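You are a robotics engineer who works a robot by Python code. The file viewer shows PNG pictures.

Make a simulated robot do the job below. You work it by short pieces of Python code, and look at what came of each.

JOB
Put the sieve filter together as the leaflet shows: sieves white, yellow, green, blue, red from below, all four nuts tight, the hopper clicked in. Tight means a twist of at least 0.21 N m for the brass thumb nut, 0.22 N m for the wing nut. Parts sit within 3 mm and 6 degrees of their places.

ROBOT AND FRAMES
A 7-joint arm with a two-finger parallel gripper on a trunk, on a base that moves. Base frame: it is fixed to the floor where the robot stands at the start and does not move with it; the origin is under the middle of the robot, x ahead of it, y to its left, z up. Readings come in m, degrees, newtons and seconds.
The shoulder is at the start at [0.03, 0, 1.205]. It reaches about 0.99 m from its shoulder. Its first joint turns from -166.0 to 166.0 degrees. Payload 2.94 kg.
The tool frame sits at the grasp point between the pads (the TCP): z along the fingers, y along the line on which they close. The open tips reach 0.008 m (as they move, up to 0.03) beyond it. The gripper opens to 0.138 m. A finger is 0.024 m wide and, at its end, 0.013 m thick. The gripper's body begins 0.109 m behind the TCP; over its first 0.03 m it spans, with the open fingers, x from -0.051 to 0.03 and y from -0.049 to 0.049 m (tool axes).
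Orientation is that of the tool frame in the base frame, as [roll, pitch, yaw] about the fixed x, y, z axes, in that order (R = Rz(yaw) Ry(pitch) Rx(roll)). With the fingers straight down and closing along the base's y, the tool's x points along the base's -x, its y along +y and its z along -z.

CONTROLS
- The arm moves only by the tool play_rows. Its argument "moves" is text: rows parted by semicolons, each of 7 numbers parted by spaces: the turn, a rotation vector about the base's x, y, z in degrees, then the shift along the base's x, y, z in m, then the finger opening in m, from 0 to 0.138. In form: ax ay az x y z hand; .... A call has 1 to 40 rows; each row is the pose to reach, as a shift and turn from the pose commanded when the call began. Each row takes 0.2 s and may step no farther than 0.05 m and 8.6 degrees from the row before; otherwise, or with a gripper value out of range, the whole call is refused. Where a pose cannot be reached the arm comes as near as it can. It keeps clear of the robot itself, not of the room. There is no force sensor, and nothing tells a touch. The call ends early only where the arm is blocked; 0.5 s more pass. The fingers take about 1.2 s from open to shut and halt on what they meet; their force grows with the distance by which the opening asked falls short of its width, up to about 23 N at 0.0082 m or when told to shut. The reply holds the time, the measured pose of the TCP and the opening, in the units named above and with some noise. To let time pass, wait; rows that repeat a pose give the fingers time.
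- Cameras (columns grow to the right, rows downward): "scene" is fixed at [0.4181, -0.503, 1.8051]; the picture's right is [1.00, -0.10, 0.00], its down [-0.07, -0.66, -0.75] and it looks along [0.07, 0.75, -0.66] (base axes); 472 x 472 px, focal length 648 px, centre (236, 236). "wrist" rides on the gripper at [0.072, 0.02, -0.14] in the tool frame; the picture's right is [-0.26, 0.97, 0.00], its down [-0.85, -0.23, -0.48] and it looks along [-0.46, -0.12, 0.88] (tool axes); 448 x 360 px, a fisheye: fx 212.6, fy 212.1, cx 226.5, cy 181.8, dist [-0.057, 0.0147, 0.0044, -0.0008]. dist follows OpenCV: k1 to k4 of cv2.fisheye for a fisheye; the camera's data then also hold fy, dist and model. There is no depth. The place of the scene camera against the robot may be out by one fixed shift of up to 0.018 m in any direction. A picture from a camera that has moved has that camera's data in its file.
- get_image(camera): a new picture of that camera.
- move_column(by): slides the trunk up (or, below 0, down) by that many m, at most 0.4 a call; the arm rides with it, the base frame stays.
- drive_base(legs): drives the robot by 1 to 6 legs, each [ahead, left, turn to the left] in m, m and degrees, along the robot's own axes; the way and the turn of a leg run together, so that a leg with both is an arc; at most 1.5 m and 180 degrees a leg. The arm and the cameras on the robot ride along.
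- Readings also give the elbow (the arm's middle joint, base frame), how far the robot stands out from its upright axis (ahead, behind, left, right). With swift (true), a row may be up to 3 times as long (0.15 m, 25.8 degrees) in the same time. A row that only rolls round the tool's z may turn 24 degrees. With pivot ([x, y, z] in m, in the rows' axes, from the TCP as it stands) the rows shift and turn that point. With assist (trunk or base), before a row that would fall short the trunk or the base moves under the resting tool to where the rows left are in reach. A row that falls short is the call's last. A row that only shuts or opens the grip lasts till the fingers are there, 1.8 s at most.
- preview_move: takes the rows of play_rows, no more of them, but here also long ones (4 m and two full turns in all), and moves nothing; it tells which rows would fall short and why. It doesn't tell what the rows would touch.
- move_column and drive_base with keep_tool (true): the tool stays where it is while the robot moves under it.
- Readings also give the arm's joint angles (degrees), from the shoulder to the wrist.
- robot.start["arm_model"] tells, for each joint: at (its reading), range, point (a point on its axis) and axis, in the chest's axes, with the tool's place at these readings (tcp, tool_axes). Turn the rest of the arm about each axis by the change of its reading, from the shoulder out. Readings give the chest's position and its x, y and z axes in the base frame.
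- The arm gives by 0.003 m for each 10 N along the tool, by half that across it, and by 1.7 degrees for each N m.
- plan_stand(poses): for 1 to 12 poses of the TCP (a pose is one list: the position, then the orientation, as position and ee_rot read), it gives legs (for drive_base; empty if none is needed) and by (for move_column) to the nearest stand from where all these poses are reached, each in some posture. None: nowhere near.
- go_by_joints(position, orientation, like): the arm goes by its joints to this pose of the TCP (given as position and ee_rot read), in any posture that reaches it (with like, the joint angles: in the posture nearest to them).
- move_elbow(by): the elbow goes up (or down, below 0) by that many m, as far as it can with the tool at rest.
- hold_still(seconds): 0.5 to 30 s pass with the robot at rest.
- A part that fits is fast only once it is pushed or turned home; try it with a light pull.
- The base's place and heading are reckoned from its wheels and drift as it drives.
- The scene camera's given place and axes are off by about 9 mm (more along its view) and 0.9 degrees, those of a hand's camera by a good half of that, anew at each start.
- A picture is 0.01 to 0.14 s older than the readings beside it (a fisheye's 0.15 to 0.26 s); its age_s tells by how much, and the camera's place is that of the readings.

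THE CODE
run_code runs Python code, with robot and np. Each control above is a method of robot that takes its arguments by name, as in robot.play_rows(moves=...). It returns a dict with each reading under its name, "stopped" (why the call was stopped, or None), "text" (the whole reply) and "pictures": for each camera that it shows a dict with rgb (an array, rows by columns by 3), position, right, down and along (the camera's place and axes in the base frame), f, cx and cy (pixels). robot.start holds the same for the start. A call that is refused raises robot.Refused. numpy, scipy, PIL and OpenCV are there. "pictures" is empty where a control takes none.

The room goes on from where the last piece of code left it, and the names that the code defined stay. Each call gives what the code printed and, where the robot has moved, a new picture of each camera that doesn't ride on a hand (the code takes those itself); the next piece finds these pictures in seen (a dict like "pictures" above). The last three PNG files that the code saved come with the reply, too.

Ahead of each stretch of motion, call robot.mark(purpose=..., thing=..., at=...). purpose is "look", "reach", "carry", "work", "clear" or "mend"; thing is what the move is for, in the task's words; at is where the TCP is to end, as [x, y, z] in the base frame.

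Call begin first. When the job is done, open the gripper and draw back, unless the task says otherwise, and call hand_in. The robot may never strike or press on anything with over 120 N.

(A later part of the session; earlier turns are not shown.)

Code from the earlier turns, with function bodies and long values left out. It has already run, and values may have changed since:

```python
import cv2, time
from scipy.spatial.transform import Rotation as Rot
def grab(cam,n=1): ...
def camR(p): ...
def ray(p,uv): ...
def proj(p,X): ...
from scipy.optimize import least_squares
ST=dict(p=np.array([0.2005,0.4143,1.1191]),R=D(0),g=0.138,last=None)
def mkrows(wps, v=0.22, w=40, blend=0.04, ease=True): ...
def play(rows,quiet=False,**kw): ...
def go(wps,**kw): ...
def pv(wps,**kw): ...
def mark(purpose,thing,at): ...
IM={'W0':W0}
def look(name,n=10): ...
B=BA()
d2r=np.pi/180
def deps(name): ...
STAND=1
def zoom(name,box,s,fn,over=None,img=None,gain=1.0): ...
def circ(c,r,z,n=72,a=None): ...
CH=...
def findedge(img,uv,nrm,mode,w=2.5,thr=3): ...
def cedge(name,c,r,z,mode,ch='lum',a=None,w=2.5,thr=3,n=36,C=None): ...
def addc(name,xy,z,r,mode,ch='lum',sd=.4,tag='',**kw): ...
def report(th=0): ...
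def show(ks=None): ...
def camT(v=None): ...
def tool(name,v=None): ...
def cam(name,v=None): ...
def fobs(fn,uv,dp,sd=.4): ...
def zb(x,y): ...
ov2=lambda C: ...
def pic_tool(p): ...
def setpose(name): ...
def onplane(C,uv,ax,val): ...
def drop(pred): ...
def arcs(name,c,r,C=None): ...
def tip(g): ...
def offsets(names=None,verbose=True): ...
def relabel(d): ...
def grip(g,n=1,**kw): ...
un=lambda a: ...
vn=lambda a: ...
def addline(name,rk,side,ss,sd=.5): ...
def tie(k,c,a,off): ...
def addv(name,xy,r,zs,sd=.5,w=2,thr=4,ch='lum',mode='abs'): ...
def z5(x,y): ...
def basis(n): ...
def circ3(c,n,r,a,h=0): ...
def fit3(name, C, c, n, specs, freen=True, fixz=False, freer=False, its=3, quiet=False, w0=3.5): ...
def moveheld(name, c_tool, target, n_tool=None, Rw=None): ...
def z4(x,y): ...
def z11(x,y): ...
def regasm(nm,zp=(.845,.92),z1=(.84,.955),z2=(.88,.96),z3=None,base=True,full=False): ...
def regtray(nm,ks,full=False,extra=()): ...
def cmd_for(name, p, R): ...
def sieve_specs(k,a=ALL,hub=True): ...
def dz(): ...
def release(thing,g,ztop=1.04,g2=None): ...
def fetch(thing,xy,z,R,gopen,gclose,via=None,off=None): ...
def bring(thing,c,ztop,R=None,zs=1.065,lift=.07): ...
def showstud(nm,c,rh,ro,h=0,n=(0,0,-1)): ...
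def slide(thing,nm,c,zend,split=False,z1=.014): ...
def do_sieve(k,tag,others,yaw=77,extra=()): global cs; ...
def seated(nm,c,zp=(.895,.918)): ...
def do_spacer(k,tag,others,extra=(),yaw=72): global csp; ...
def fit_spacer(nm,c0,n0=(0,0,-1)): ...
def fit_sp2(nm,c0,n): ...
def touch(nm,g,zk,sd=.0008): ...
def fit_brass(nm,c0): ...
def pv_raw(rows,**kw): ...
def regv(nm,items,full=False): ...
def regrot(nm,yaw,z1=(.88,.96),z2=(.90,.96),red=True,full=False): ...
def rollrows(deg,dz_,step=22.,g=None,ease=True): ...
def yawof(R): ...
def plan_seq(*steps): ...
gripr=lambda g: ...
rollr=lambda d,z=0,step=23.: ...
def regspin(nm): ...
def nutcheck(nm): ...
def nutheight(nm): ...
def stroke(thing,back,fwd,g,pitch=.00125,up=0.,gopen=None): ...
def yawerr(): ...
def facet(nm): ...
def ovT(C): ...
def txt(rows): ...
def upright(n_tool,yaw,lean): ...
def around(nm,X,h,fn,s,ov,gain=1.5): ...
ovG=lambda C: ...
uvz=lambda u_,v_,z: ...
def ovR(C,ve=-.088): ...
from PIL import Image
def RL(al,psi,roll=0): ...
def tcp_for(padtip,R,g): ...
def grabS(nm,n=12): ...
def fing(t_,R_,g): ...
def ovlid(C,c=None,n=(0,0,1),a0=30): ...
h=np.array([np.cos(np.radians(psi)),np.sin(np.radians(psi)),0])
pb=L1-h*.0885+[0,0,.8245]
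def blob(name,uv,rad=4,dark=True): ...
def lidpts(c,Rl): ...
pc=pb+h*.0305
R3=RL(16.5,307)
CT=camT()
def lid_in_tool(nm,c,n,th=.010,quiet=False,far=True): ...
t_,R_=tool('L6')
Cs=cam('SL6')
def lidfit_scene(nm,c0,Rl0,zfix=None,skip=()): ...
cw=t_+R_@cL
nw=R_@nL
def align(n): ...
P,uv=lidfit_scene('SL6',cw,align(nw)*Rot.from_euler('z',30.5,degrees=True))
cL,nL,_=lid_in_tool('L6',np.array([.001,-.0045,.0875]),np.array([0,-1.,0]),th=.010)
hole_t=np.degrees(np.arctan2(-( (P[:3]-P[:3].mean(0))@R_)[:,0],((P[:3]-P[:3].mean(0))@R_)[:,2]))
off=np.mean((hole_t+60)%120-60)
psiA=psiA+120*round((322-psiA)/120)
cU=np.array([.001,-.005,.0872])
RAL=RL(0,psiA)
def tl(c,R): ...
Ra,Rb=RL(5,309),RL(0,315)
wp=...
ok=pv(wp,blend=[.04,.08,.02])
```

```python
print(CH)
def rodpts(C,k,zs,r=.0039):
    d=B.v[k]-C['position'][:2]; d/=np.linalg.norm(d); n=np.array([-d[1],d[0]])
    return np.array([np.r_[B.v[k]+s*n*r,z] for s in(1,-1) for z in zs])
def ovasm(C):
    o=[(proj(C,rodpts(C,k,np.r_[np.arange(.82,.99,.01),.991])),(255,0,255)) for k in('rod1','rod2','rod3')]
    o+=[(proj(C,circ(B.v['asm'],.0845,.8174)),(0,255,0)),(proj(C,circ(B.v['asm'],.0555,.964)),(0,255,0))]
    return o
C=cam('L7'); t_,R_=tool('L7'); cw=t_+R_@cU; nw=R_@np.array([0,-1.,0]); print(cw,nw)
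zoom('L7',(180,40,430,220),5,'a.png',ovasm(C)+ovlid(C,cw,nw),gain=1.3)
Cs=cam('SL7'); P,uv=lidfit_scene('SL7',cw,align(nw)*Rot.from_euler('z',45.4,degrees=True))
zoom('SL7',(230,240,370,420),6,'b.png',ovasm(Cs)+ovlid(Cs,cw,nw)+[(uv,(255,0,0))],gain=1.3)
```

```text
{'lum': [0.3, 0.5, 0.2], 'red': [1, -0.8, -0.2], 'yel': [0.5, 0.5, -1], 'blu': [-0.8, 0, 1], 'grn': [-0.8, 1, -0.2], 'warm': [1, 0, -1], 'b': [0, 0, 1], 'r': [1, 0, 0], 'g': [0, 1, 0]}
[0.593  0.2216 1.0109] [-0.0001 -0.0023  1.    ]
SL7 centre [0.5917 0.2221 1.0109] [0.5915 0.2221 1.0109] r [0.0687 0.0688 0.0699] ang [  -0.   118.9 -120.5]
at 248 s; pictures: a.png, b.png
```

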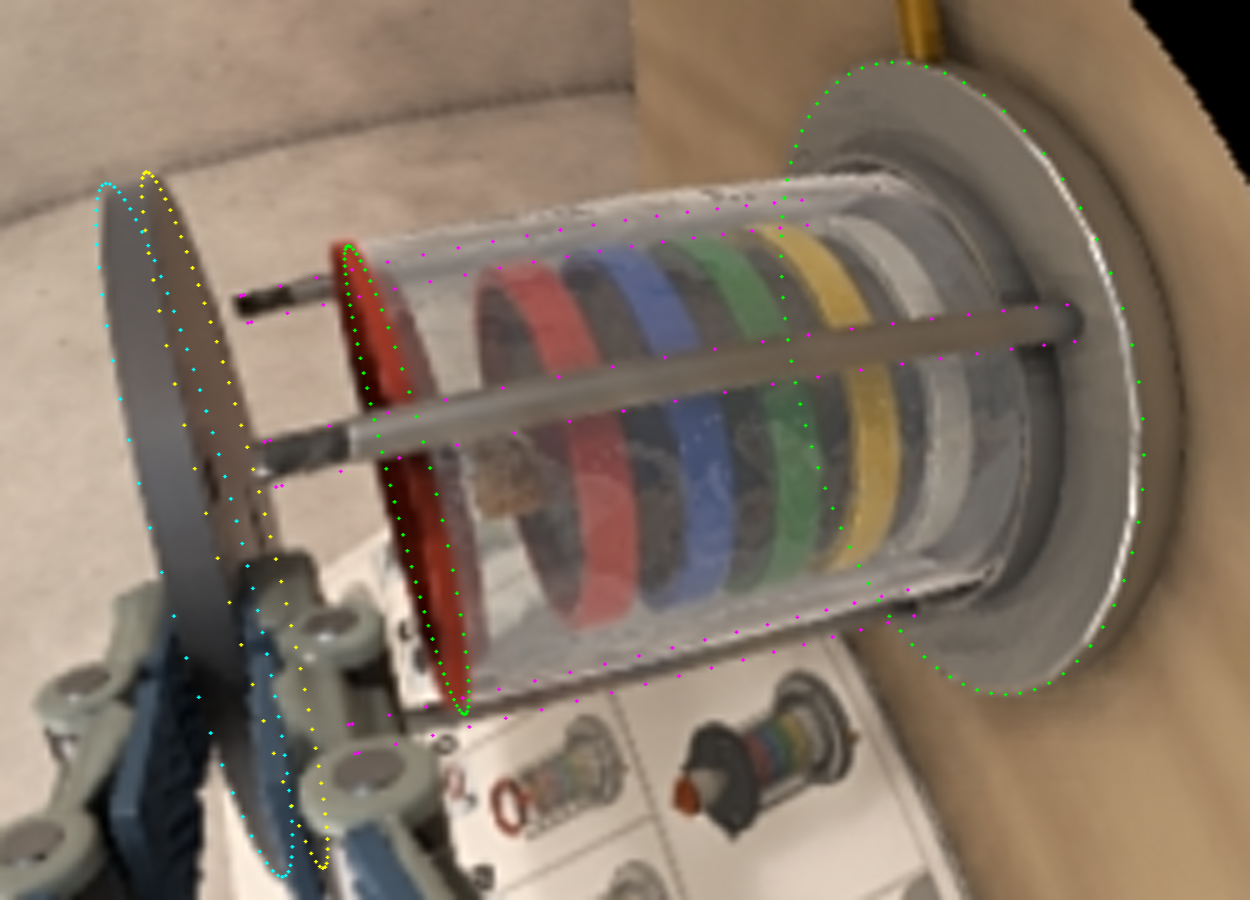

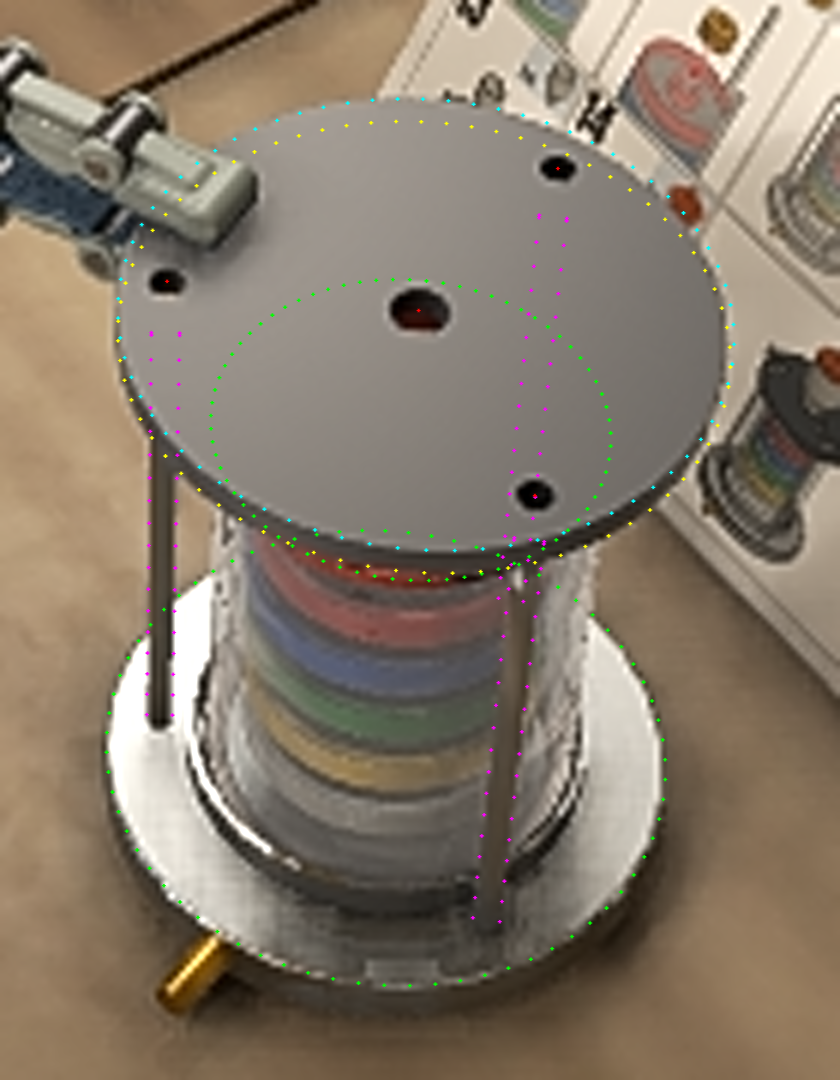

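```python
def lidjoint(nw_,ns_,c0,Rl0,ztop_ok=True,rod1z=(.835,.965),quiet=False):
    # x: tool correction (6), lid pose in tool (6), thickness, scene shift px (2)
    setpose(nw_); p=IM[nw_]; d=B.v['st1'] if 'st1' in B.v else np.zeros(3); t0,R0_=p['tp'],p['tR']; Cs=cam(ns_); CT=camT()
    def un(x):
        t=t0+x[:3]; R=cv2.Rodrigues(x[3:6])[0]@R0_; q=dict(CT); q['position']=t+R@CT['position']; q['right'],q['down'],q['along']=(R@camR(CT)).T
        c=c0+x[6:9]; Rl=Rot.from_rotvec(x[9:12])*Rl0
        return t,R,q,c,Rl,t+R@c,Rot.from_matrix(R)*Rl,.0098+x[12]
    def curves(x):
        t,R,q,c,Rl,cw,Rw,th=un(x); out={}
        def ring(r,a,hh): a=np.radians(a); return cw+Rw.apply(np.c_[r*np.cos(a),r*np.sin(a),np.full(len(a),hh)])
        out['top']=(proj(q,ring(.0828,AN['near'],0)),proj(q,ring(.0828,AN['near']+.2,0)))
        out['bot']=(proj(q,ring(.0828,AN['near'],-th)),proj(q,ring(.0828,AN['near']+.2,-th)))
        out['far']=(proj(q,ring(.0828,AN['far'],-th)),proj(q,ring(.0828,AN['far']+.2,-th)))
        out['top2']=(proj(q,ring(.0828,AN['left'],0)),proj(q,ring(.0828,AN['left']+.2,0)))
        a=np.arange(95,260,5.); out['base']=(proj(q,circ(B.v['asm'],.0845,.8174,a=a)),proj(q,circ(B.v['asm'],.0845,.8174,a=a+.2)))
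        z=np.linspace(*rod1z,16); out['rod1']=(proj(q,rodpts(q,'rod1',z)),proj(q,rodpts(q,'rod1',z+.001)))
        if ztop_ok:
            z=np.linspace(.973,.988,4); out['rod2']=(proj(q,rodpts(q,'rod2',z,.0036)),proj(q,rodpts(q,'rod2',z+.001,.0036)))
            z=np.linspace(.976,.987,4); out['rod1t']=(proj(q,rodpts(q,'rod1',z,.0036)),proj(q,rodpts(q,'rod1',z+.001,.0036)))
        a=AN['sc']; out['sc']=(proj(Cs,ring(.0828,a,0))+x[13:15],proj(Cs,ring(.0828,a+.2,0))+x[13:15])
        out['scb']=(proj(Cs,rodpts(Cs,'rod1',np.linspace(.83,.92,8)))+x[13:15],proj(Cs,rodpts(Cs,'rod1',np.linspace(.83,.92,8)+.001))+x[13:15])
        a=np.arange(170,370,8.); out['scbase']=(proj(Cs,circ(B.v['asm'],.0845,.8174,a=a))+x[13:15],proj(Cs,circ(B.v['asm'],.0845,.8174,a=a+.2))+x[13:15])
        return out,proj(Cs,lidpts(cw,Rw))+x[13:15]
    # angles in the lid's frame (0 = hole at rod3)
    AN={'near':np.arange(115,200,4.),'far':np.arange(215,275,4.),'left':np.arange(30,66,4.),'sc':np.r_[np.arange(130,345,6.),np.arange(20,80,6.)]}
    chs={'top':'lum','bot':'warm','far':'lum','top2':'lum','base':'lum','rod1':'lum','rod2':'lum','rod1t':'lum','sc':'lum','scb':'lum','scbase':'lum'}
    sds={'top':.3,'bot':.4,'far':.4,'top2':.5,'base':.8,'rod1':.6,'rod2':.4,'rod1t':.4,'sc':.4,'scb':.4,'scbase':.5}
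    x=np.zeros(15); pr=np.r_[[.001]*3,[.25*d2r]*3,[.004]*3,[2*d2r]*3,.001,.3,.3]
    for it in range(4):
        cur,hu=curves(x); E={}
        for k,(a,b) in cur.items():
            t=b-a; t/=np.linalg.norm(t,axis=1,keepdims=True); nr=np.c_[-t[:,1],t[:,0]]
            q,ok,_=findedge(IM[ns_ if k.startswith('sc') else nw_]['avg']@np.array(CH[chs[k]],float),a,nr,'abs',2.5 if it==0 else 1.4,3); E[k]=(q,ok,nr)
        hb=np.array([blob(ns_,u,5) for u in hu[:3]])
        def f(x):
            cur,hu=curves(x); out=[x/pr,((hu[:3]-hb)/.15).ravel()]
            for k,(q,ok,nr) in E.items(): out.append((((cur[k][0]-q)*nr).sum(1)/sds[k])[ok])
            return np.concatenate(out)
        s=least_squares(f,x,loss='soft_l1',x_scale=pr); x=s.x
    t,R,q,c,Rl,cw,Rw,th=un(x); cur,hu=curves(x)
    if not quiet:
        print({k:(int(ok.sum()),round(float(np.median(np.abs(((cur[k][0]-q_)*nr).sum(1)[ok]))),2) if ok.any() else None) for k,(q_,ok,nr) in E.items()},'holes',(hu[:3]-hb).round(2).tolist())
        print('tool corr',(x[:3]*1e3).round(2),np.degrees(x[3:6]).round(2),'c tool',(c*1e3).round(2),'n tool',Rl.apply([0,0,1.]).round(4),'th',round(th*1e3,2),'px',x[13:].round(2))
        H=lidpts(cw,Rw)-th*Rw.apply([0,0,1.]); print('centre',cw,'n',Rw.apply([0,0,1.]).round(4))
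        for h_,k in zip(H,('rod3','rod1','rod2')): print(k,((h_[:2]-B.v[k])*1e3).round(2),round(h_[2],4))
        J=s.jac; print('sd',np.round(np.sqrt(np.diag(np.linalg.inv(J.T@J)))[:12]*1e3,2))
    B.v['n_'+nw_]=x[:6].copy()
    return dict(t=t,R=R,q=q,c=c,Rl=Rl,cw=cw,Rw=Rw,th=th,cur=cur,E=E)
print('st1' in B.v, STAND)
Rl0=Rot.from_matrix(IM['L7']['tR']).inv()*Rot.from_euler('z',45.4,degrees=True)
F7=lidjoint('L7','SL7',cU,Rl0)
C=F7['q']; zoom('L7',(180,40,430,220),5,'a.png',ovasm(C)+[(proj(C,circ3(F7['cw'],F7['Rw'].apply([0,0,1.]),.0828,np.arange(0,360,5),hh)),(255,255,0)) for hh in(0,-F7['th'])],gain=1.3)
H=lidpts(F7['cw'],F7['Rw'])-F7['th']*F7['Rw'].apply([0,0,1.])
zoom('L7',(205,85,260,165),13,'b.png',ovasm(C)[:2]+[(proj(C,circ(h_,.005,h_[2],n=16)),(0,255,255)) for h_ in H],gain=1.6)
```

```text
False 1
{'top': (21, 0.14), 'bot': (15, 0.11), 'far': (15, 0.13), 'top2': (9, 0.25), 'base': (32, 0.16), 'rod1': (27, 0.19), 'rod2': (8, 0.26), 'rod1t': (8, 0.24), 'sc': (44, 0.16), 'scb': (16, 0.19), 'scbase': (24, 0.33)} holes [[0.32, 0.1], [-0.07, 0.37], [0.03, -0.04]]
tool corr [-0.72  0.97 -0.17] [-0.05 -0.02  0.09] c tool [-0.25 -3.78 86.38] n tool [ 0.0027 -0.9998  0.0182] th 9.64 px [-0.1   0.48]
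centre [0.5925 0.2242 1.0096] n [ 0.0122 -0.0148  0.9998]
rod3 [0.79 1.48] 1.0001
rod1 [0.55 1.64] 1.001
rod2 [0.49 1.3 ] 0.9988
sd [0.4  0.2  0.48 1.63 2.5  1.94 0.18 0.14 0.45 1.36 4.24 1.77]
at 248 s; pictures: a.png, b.png
```

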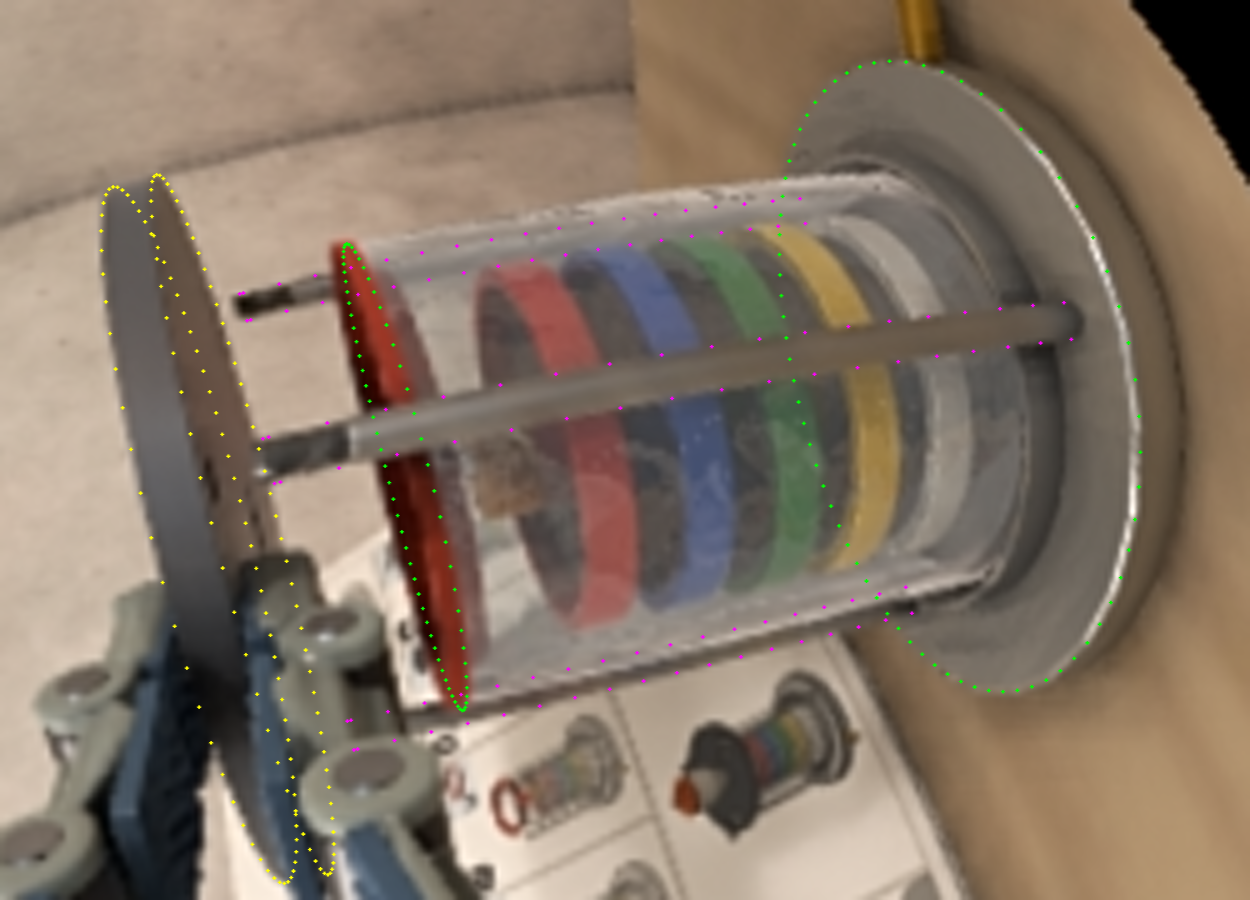

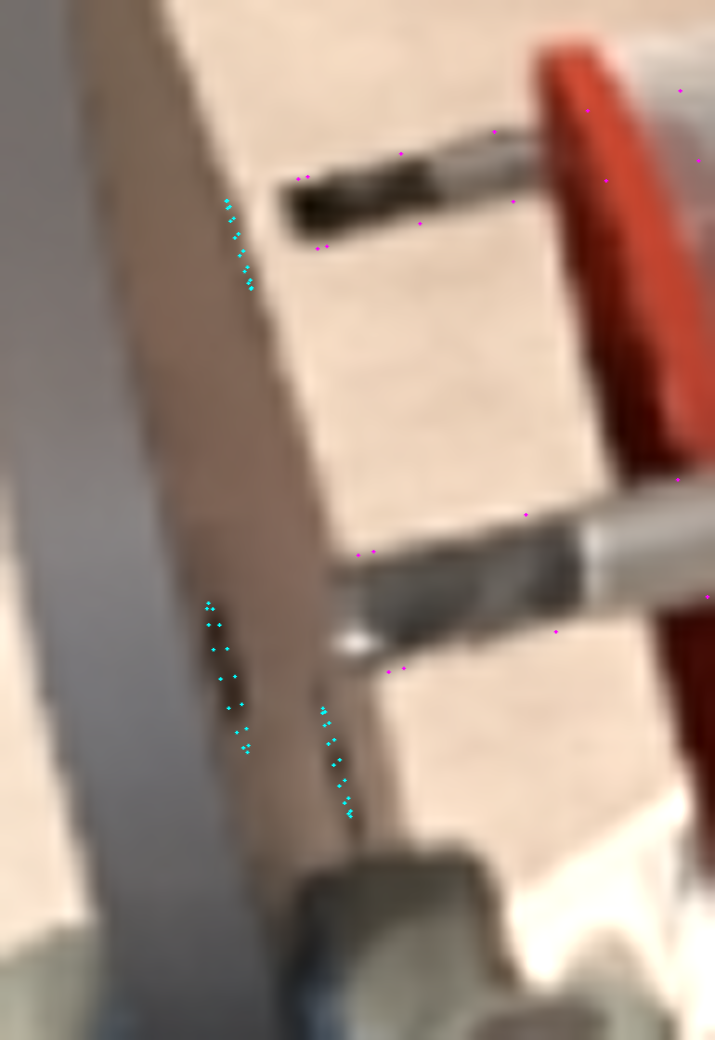

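```python
Cs=cam('SL1'); ims=[]
for k in('rod1','rod2','rod3'):
    around('SL1',np.r_[B.v[k],.988],(9,12),'t.png',22,[(proj(Cs,circ(B.v[k],.003,.9911,n=16))+[-.1,.48],(0,255,255)),(proj(Cs,rodpts(Cs,k,np.arange(.96,.99,.003)))+[-.1,.48],(255,0,255))],gain=1.2); ims.append(np.array(Image.open('t.png')))
Image.fromarray(np.concatenate(ims,1)).save('a.png')
Cs=cam('SL7'); ims=[]
for h_ in lidpts(F7['cw'],F7['Rw'])[:3]:
    around('SL7',h_,(9,8),'t.png',22,[(proj(Cs,circ(h_,.005,h_[2],n=16))+[-.1,.48],(0,255,255))],gain=1.2); ims.append(np.array(Image.open('t.png')))
Image.fromarray(np.concatenate(ims,1)).save('b.png')
```

```text
at 248 s; pictures: a.png, t.png, b.png
```

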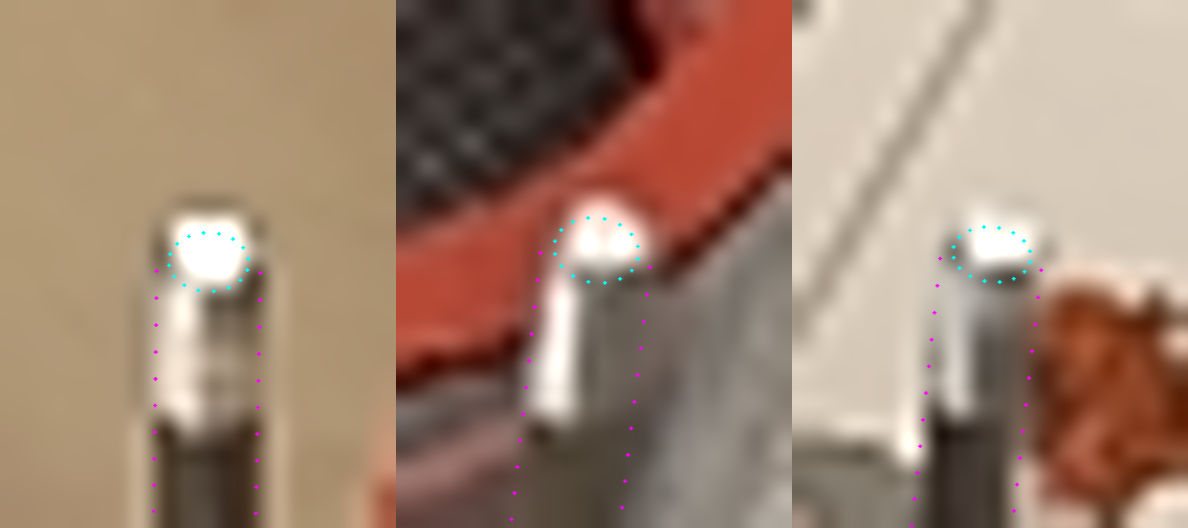

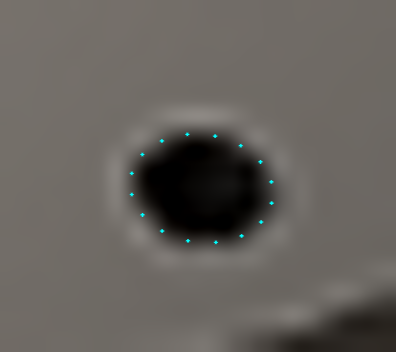

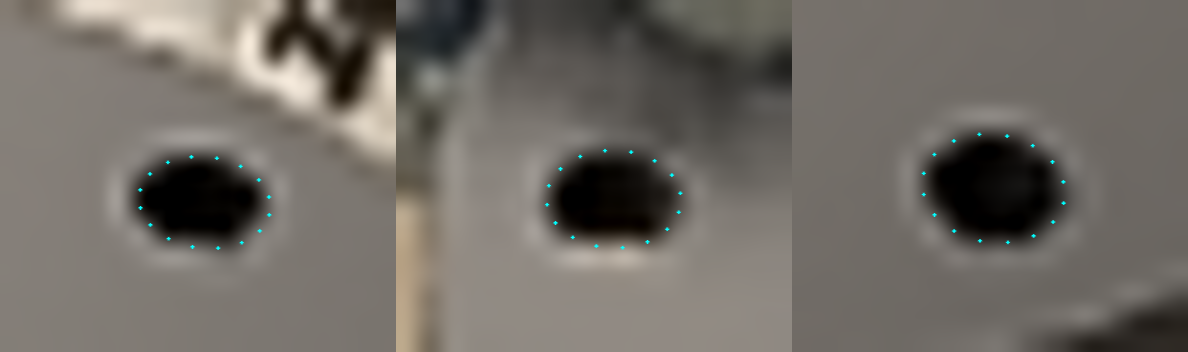

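```python
def lidcmd(F,nm,target,spin=45.4):
    Rw=Rot.from_euler('z',spin,degrees=True)*F['Rl'].inv(); tw=np.array(target)-Rw.apply(F['c']); p=IM[nm]
    return p['cp']+(tw-F['t']),(Rw*Rot.from_matrix(F['R']).inv())*p['cR']
G,Rg=lidcmd(F7,'L7',np.r_[B.v['asm']+[.0003,.0004],.9955+.0096]); print((G-ST['p'])*1e3,np.degrees((Rg*ST['R'].inv()).as_rotvec()))
mark('carry','lid',G); r=go([(G,Rg,0.,.015)])
look('L8',12); grabS('SL8')
F8=lidjoint('L8','SL8',F7['c'],F7['Rl'])
C=F8['q']; H=lidpts(F8['cw'],F8['Rw'])-F8['th']*F8['Rw'].apply([0,0,1.])
zoom('L8',(200,85,255,165),13,'a.png',ovasm(C)[:2]+[(proj(C,circ(h_,.005,h_[2],n=16)),(0,255,255)) for h_ in H],gain=1.6)
zoom('L8',(200,85,255,165),13,'b.png',gain=1.6)
```

```text
[-0.5232 -1.2318 -6.1274] [-0.8467 -0.7015  0.192 ]
t 249.2 rows 4 p [0.5247 0.2763 0.9982] dp mm [ 1.4  0.1 -1.7] dR [ 0.31 -0.15 -0.15] gap 0.0102 q [-36.9, 44.8, -20.2, 134.5, -119.7, 77.5, 94.9] chest 1.0987 stop None
L8 cam in cmd tool [ 0.0713  0.0204 -0.1406] [-0.4558 -0.126   0.8811] [-0.2669  0.9637 -0.0004]
{'top': (22, 0.24), 'bot': (15, 0.15), 'far': (15, 0.15), 'top2': (9, 0.14), 'base': (32, 0.11), 'rod1': (26, 0.13), 'rod2': (8, 0.1), 'rod1t': (8, 0.42), 'sc': (43, 0.13), 'scb': (16, 0.18), 'scbase': (25, 0.41)} holes [[0.23, -0.05], [-0.11, 0.7], [-0.04, -0.0]]
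tool corr [0.21 0.03 2.09] [-0.09  0.1   0.12] c tool [ 0.82 -3.72 85.8 ] n tool [ 0.0041 -0.9999  0.0162] th 9.6 px [-0.05  0.25]
centre [0.5913 0.2232 1.0062] n [-0.0021 -0.0017  1.    ]
rod3 [-0.68  0.77] 0.9968
rod1 [-0.66 -0.04] 0.9965
rod2 [0.01 0.33] 0.9966
sd [0.39 0.19 0.54 1.7  2.78 1.86 0.22 0.14 0.43 1.38 4.13 1.84]
at 249 s; pictures: scene, a.png, b.png
```

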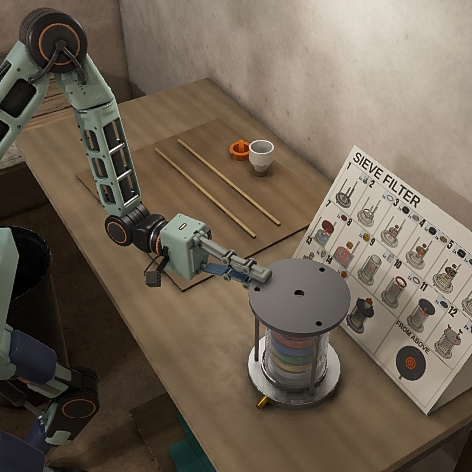

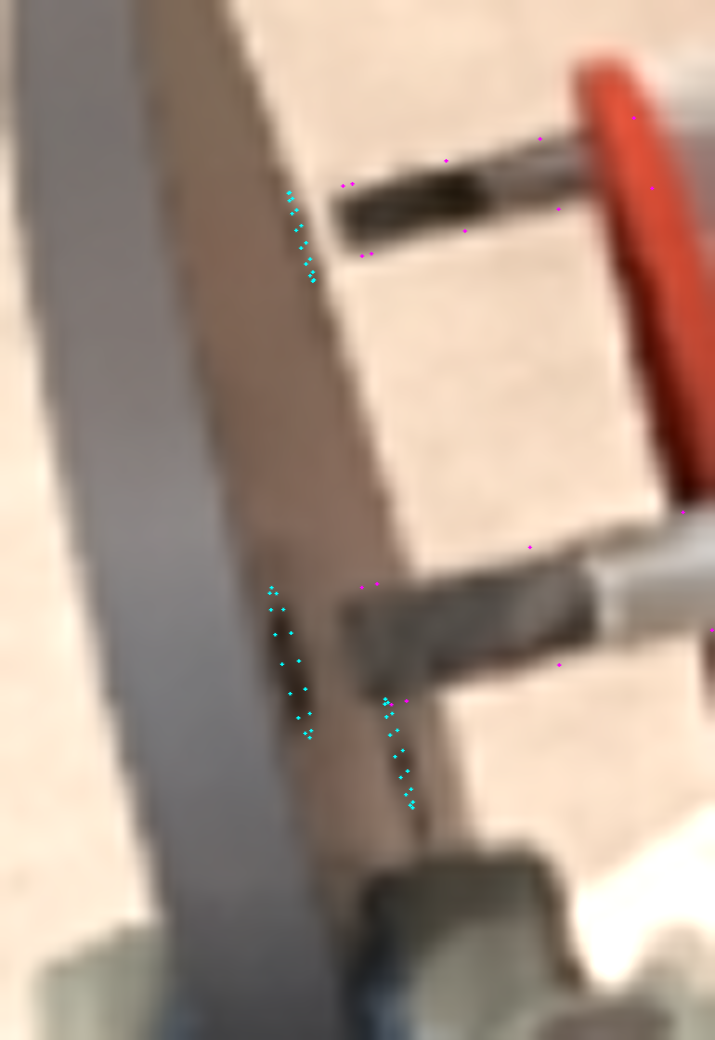

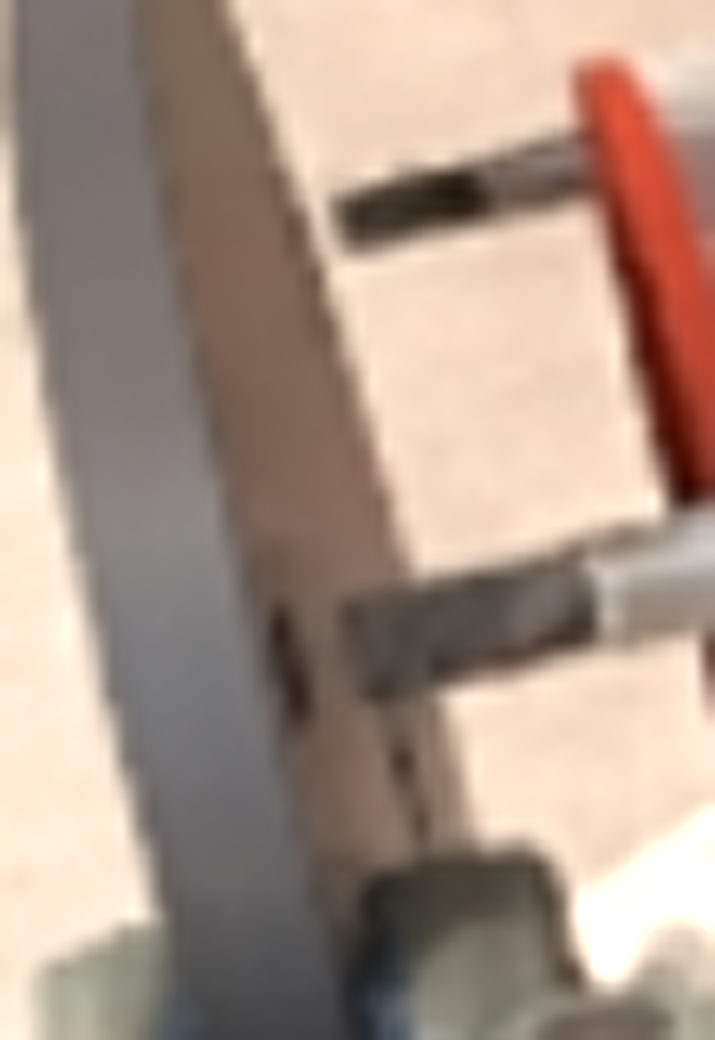

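```python
G=ST['p']+[.0004,-.0002,-.014]; mark('carry','lid',G+[0,0,-.016]); r=go([(G,None,0.,.025)])
look('L9',12); grabS('SL9')
F9=lidjoint('L9','SL9',F8['c'],F8['Rl'],ztop_ok=False,rod1z=(.835,.955))
zoom('L9',(180,40,330,220),6,'a.png',gain=1.4); zoom('SL9',(235,245,365,365),7,'b.png',gain=1.3)
```

```text
t 250.3 rows 4 p [0.5253 0.274  0.9846] dp mm [ 1.6 -2.  -1.3] dR [-0.02 -0.4  -0.05] gap 0.0102 q [-36.3, 47.6, -19.7, 133.6, -119.5, 78.4, 96.5] chest 1.0987 stop None
L9 cam in cmd tool [ 0.0715  0.0204 -0.1402] [-0.456  -0.1293  0.8806] [-0.266   0.964   0.0038]
{'top': (22, 0.16), 'bot': (15, 0.12), 'far': (15, 0.14), 'top2': (6, 0.21), 'base': (31, 0.15), 'rod1': (21, 0.23), 'sc': (43, 0.15), 'scb': (15, 0.17), 'scbase': (24, 0.36)} holes [[-0.03, -0.08], [-1.09, 1.07], [-0.96, 0.27]]
tool corr [1.24 0.06 0.88] [-0.29  0.26  0.22] c tool [ 0.62 -3.9  85.16] n tool [ 0.0072 -0.9999  0.0152] th 9.61 px [-0.03  0.41]
centre [0.5927 0.2226 0.9922] n [-0.0057  0.0044  1.    ]
rod3 [0.71 0.12] 0.9826
rod1 [ 0.73 -0.69] 0.9821
rod2 [ 1.39 -0.32] 0.9829
sd [0.51 0.25 0.57 2.18 3.34 3.77 0.22 0.15 0.58 1.44 6.16 2.17]
at 250 s; pictures: scene, a.png, b.png
```

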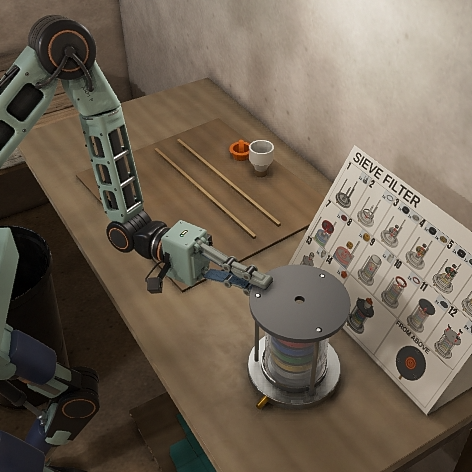

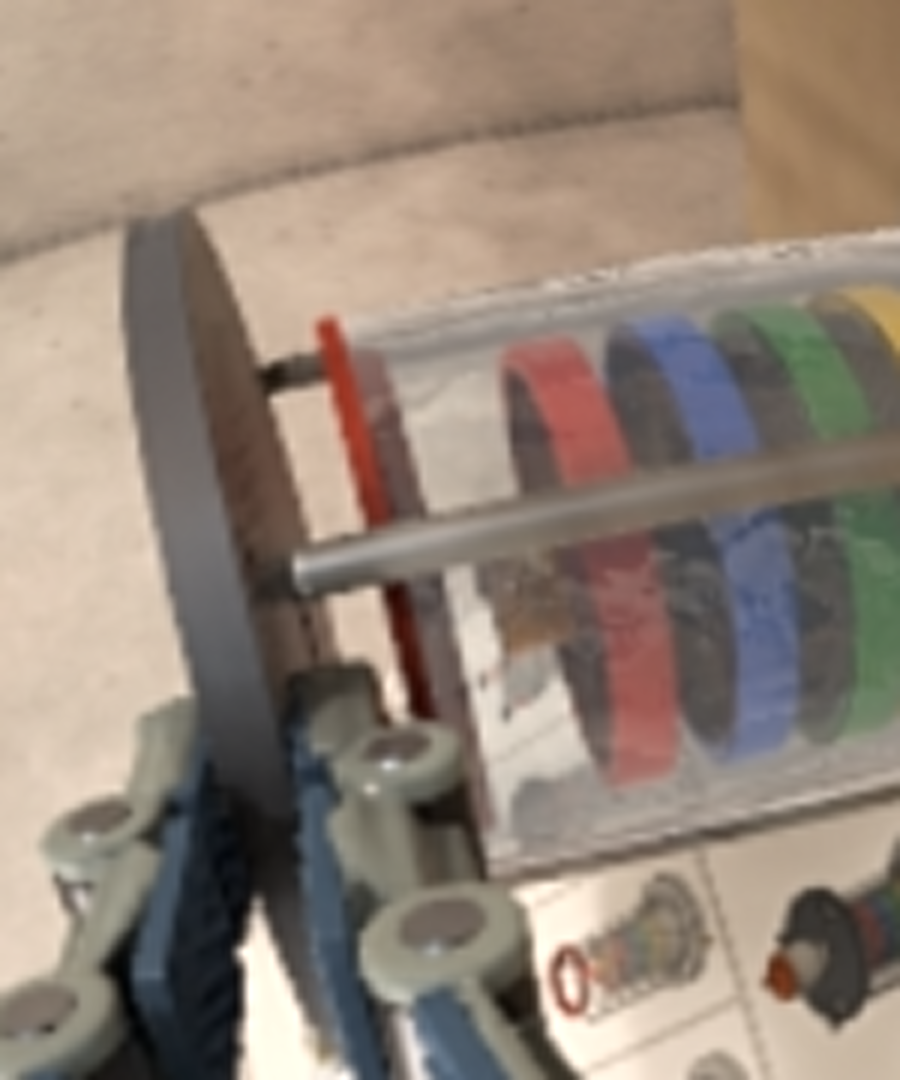

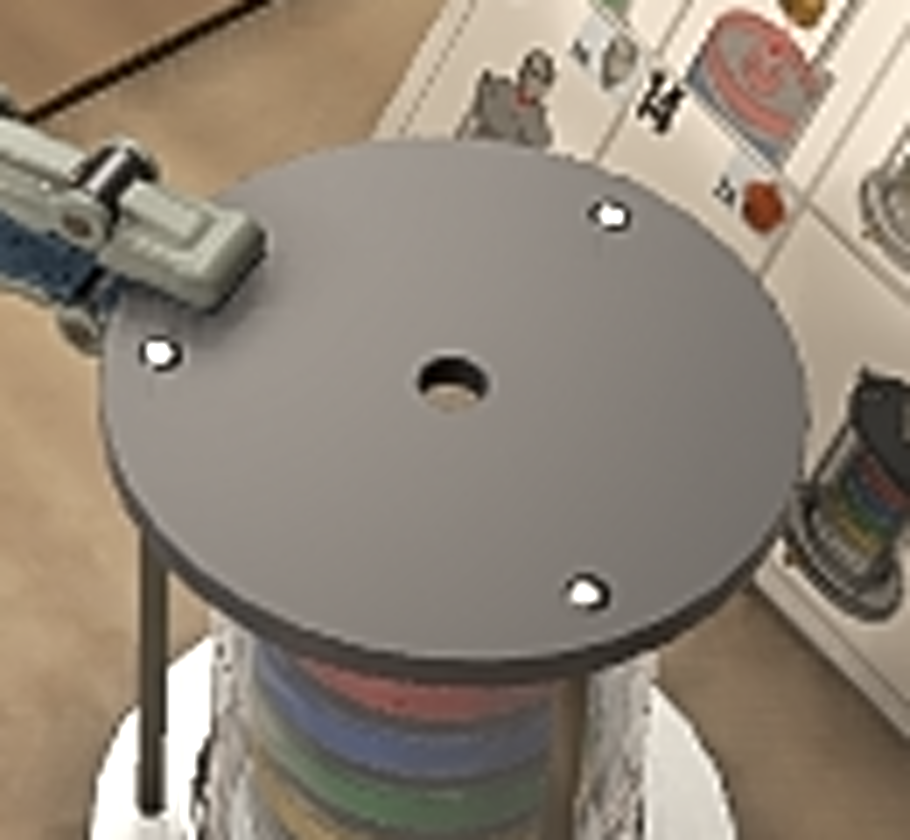

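```python
G=ST['p']+[-.001,.0005,-.016]; mark('carry','lid',G); r=go([(G,None,0.,.025)])
look('L10',12); grabS('SL10')
F10=lidjoint('L10','SL10',F8['c'],F8['Rl'],ztop_ok=False,rod1z=(.835,.95))
zoom('L10',(190,50,300,200),7,'a.png',gain=1.5); zoom('SL10',(235,250,365,370),7,'b.png',gain=1.3)
```

```text
t 251.6 rows 5 p [0.5243 0.2749 0.9718] dp mm [ 1.6 -1.6  1.9] dR [-0.09 -0.34 -0.05] gap 0.0102 q [-36.0, 50.3, -18.9, 132.6, -118.9, 79.2, 98.0] chest 1.0987 stop None
L10 cam in cmd tool [ 0.0728  0.0191 -0.139 ] [-0.457  -0.1282  0.8802] [-0.264   0.9645  0.0035]
{'top': (21, 0.18), 'bot': (15, 0.08), 'far': (11, 0.22), 'top2': (8, 0.37), 'base': (30, 0.21), 'rod1': (25, 0.15), 'sc': (44, 0.13), 'scb': (15, 0.25), 'scbase': (24, 0.22)} holes [[0.08, -0.19], [0.26, -0.21], [0.08, -0.61]]
tool corr [-0.4   0.96  0.24] [-0.02 -0.34 -0.16] c tool [ 0.19 -3.83 86.2 ] n tool [ 0.0039 -0.9999  0.0164] th 9.72 px [-0.13  0.63]
centre [0.5908 0.2226 0.9781] n [-0.0118  0.0031  0.9999]
rod3 [-0.84 -0.12] 0.9688
rod1 [-0.99 -0.29] 0.9676
rod2 [-0.79 -0.39] 0.9688
sd [0.46 0.23 0.47 2.02 3.54 3.42 0.24 0.17 0.52 1.86 4.73 2.18]
at 252 s; pictures: scene, a.png, b.png
```

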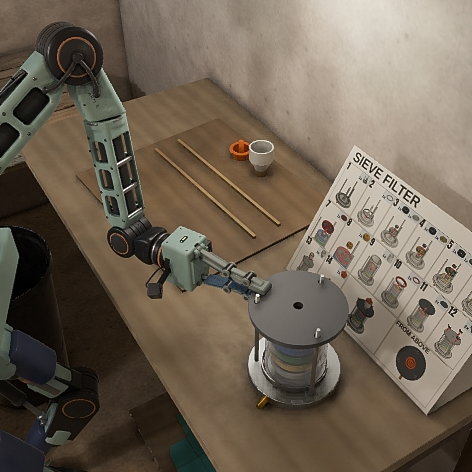

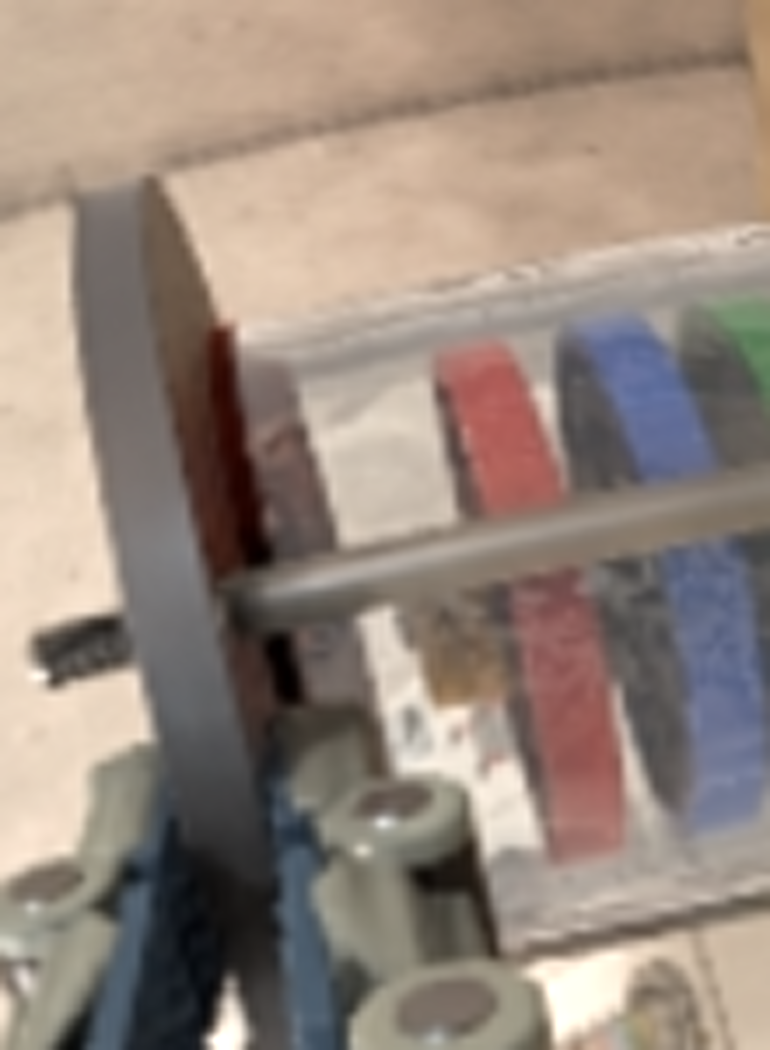

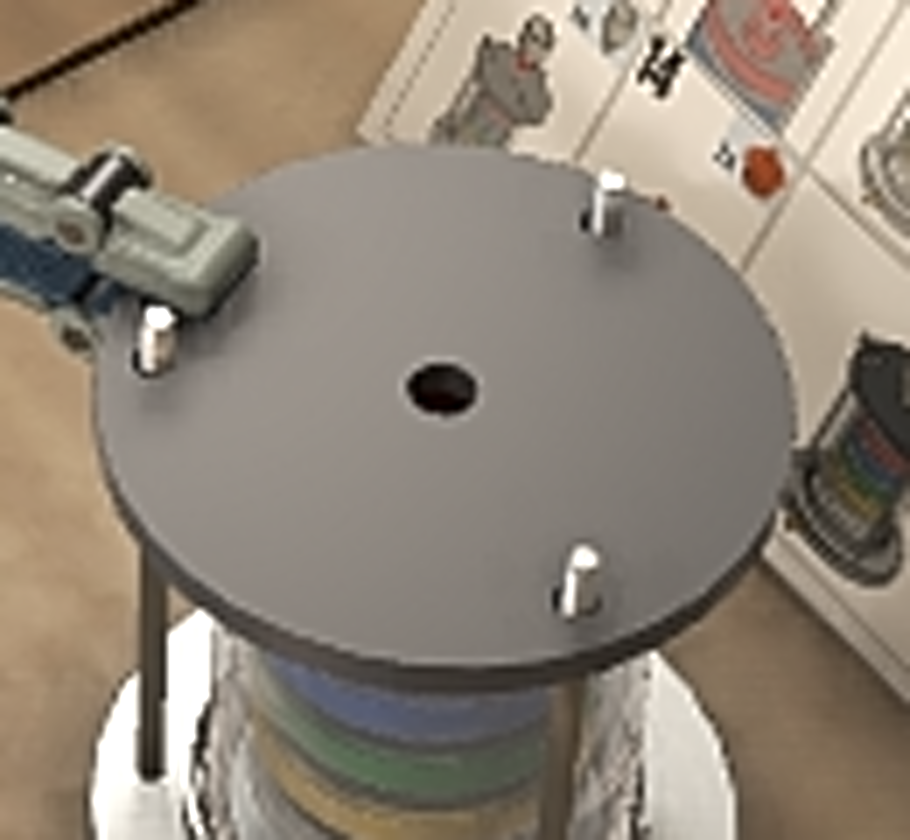

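```python
hA=ST['R'].apply([0,0,1.]); hA[2]=0; hA/=np.linalg.norm(hA); G=ST['p']-hA*.05
mark('clear','lid',G)
rows=plan_seq(gripr(.028),lambda:mkrows([(G,None,.034,.1)]))
r=play(rows)
look('L11',12); grabS('SL11')
zoom('L11',(170,40,400,220),5,'a.png',gain=1.4); zoom('SL11',(235,250,365,420),6,'b.png',gain=1.3)
# wing nut close-ups from earlier views
best=[]
for nm,p in IM.items():
    if p.get('model')!='fisheye' or 'read' not in p: continue
    C=cam(nm)
    for k in('w1','w2','w3'):
        X=np.r_[B.v[k],.82]; uv=proj(C,X)[0]; d=np.linalg.norm(X-C['position'])
        if 25<uv[0]<423 and 18<uv[1]<250 and np.hypot(uv[0]-224,uv[1]-180)<200 and (X-C['position'])@C['along']>0: best.append((round(d,3),nm,k))
best.sort(); print(best[:16])
ims=[]
for d,nm,k in best[:8]:
    C=cam(nm); u=proj(C,np.r_[B.v[k],.822])[0].round().astype(int); a=np.pad(IM[nm]['avg'],((30,30),(30,30),(0,0)))[u[1]+30-24:u[1]+30+24,u[0]+30-24:u[0]+30+24]
    ims.append(np.clip(cv2.resize(a,None,fx=7,fy=7,interpolation=cv2.INTER_CUBIC)*1.4,0,255).astype(np.uint8))
Image.fromarray(np.concatenate([np.concatenate(ims[:4],1),np.concatenate(ims[4:],1)],0)).save('c.png')
```

```text
t 253.5 rows 5 p [0.4843 0.306  0.9699] dp mm [ 1.  -1.3  0. ] dR [ 0.05 -0.32 -0.05] gap 0.0332 q [-40.5, 49.1, -14.9, 137.0, -112.1, 82.7, 98.9] chest 1.0988 stop None
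L11 cam in cmd tool [ 0.072   0.0191 -0.1383] [-0.4557 -0.13    0.8807] [-0.2673  0.9637  0.004 ]
[(np.float64(0.166), 'Bl1', 'w1'), (np.float64(0.168), 'Y1', 'w3'), (np.float64(0.17), 'K', 'w1'), (np.float64(0.172), 'Bl1', 'w2'), (np.float64(0.173), 'N2', 'w1'), (np.float64(0.184), 'N2', 'w2'), (np.float64(0.19), 'Y1', 'w2'), (np.float64(0.2), 'Bl1', 'w3'), (np.float64(0.2), 'N1', 'w1'), (np.float64(0.209), 'P', 'w1'), (np.float64(0.21), 'N1', 'w2'), (np.float64(0.229), 'Y1', 'w1'), (np.float64(0.232), 'J', 'w1'), (np.float64(0.237), 'S21', 'w1'), (np.float64(0.246), 'P', 'w2'), (np.float64(0.246), 'Rd1', 'w1')]
at 253 s; pictures: scene, a.png, b.png, c.png
```

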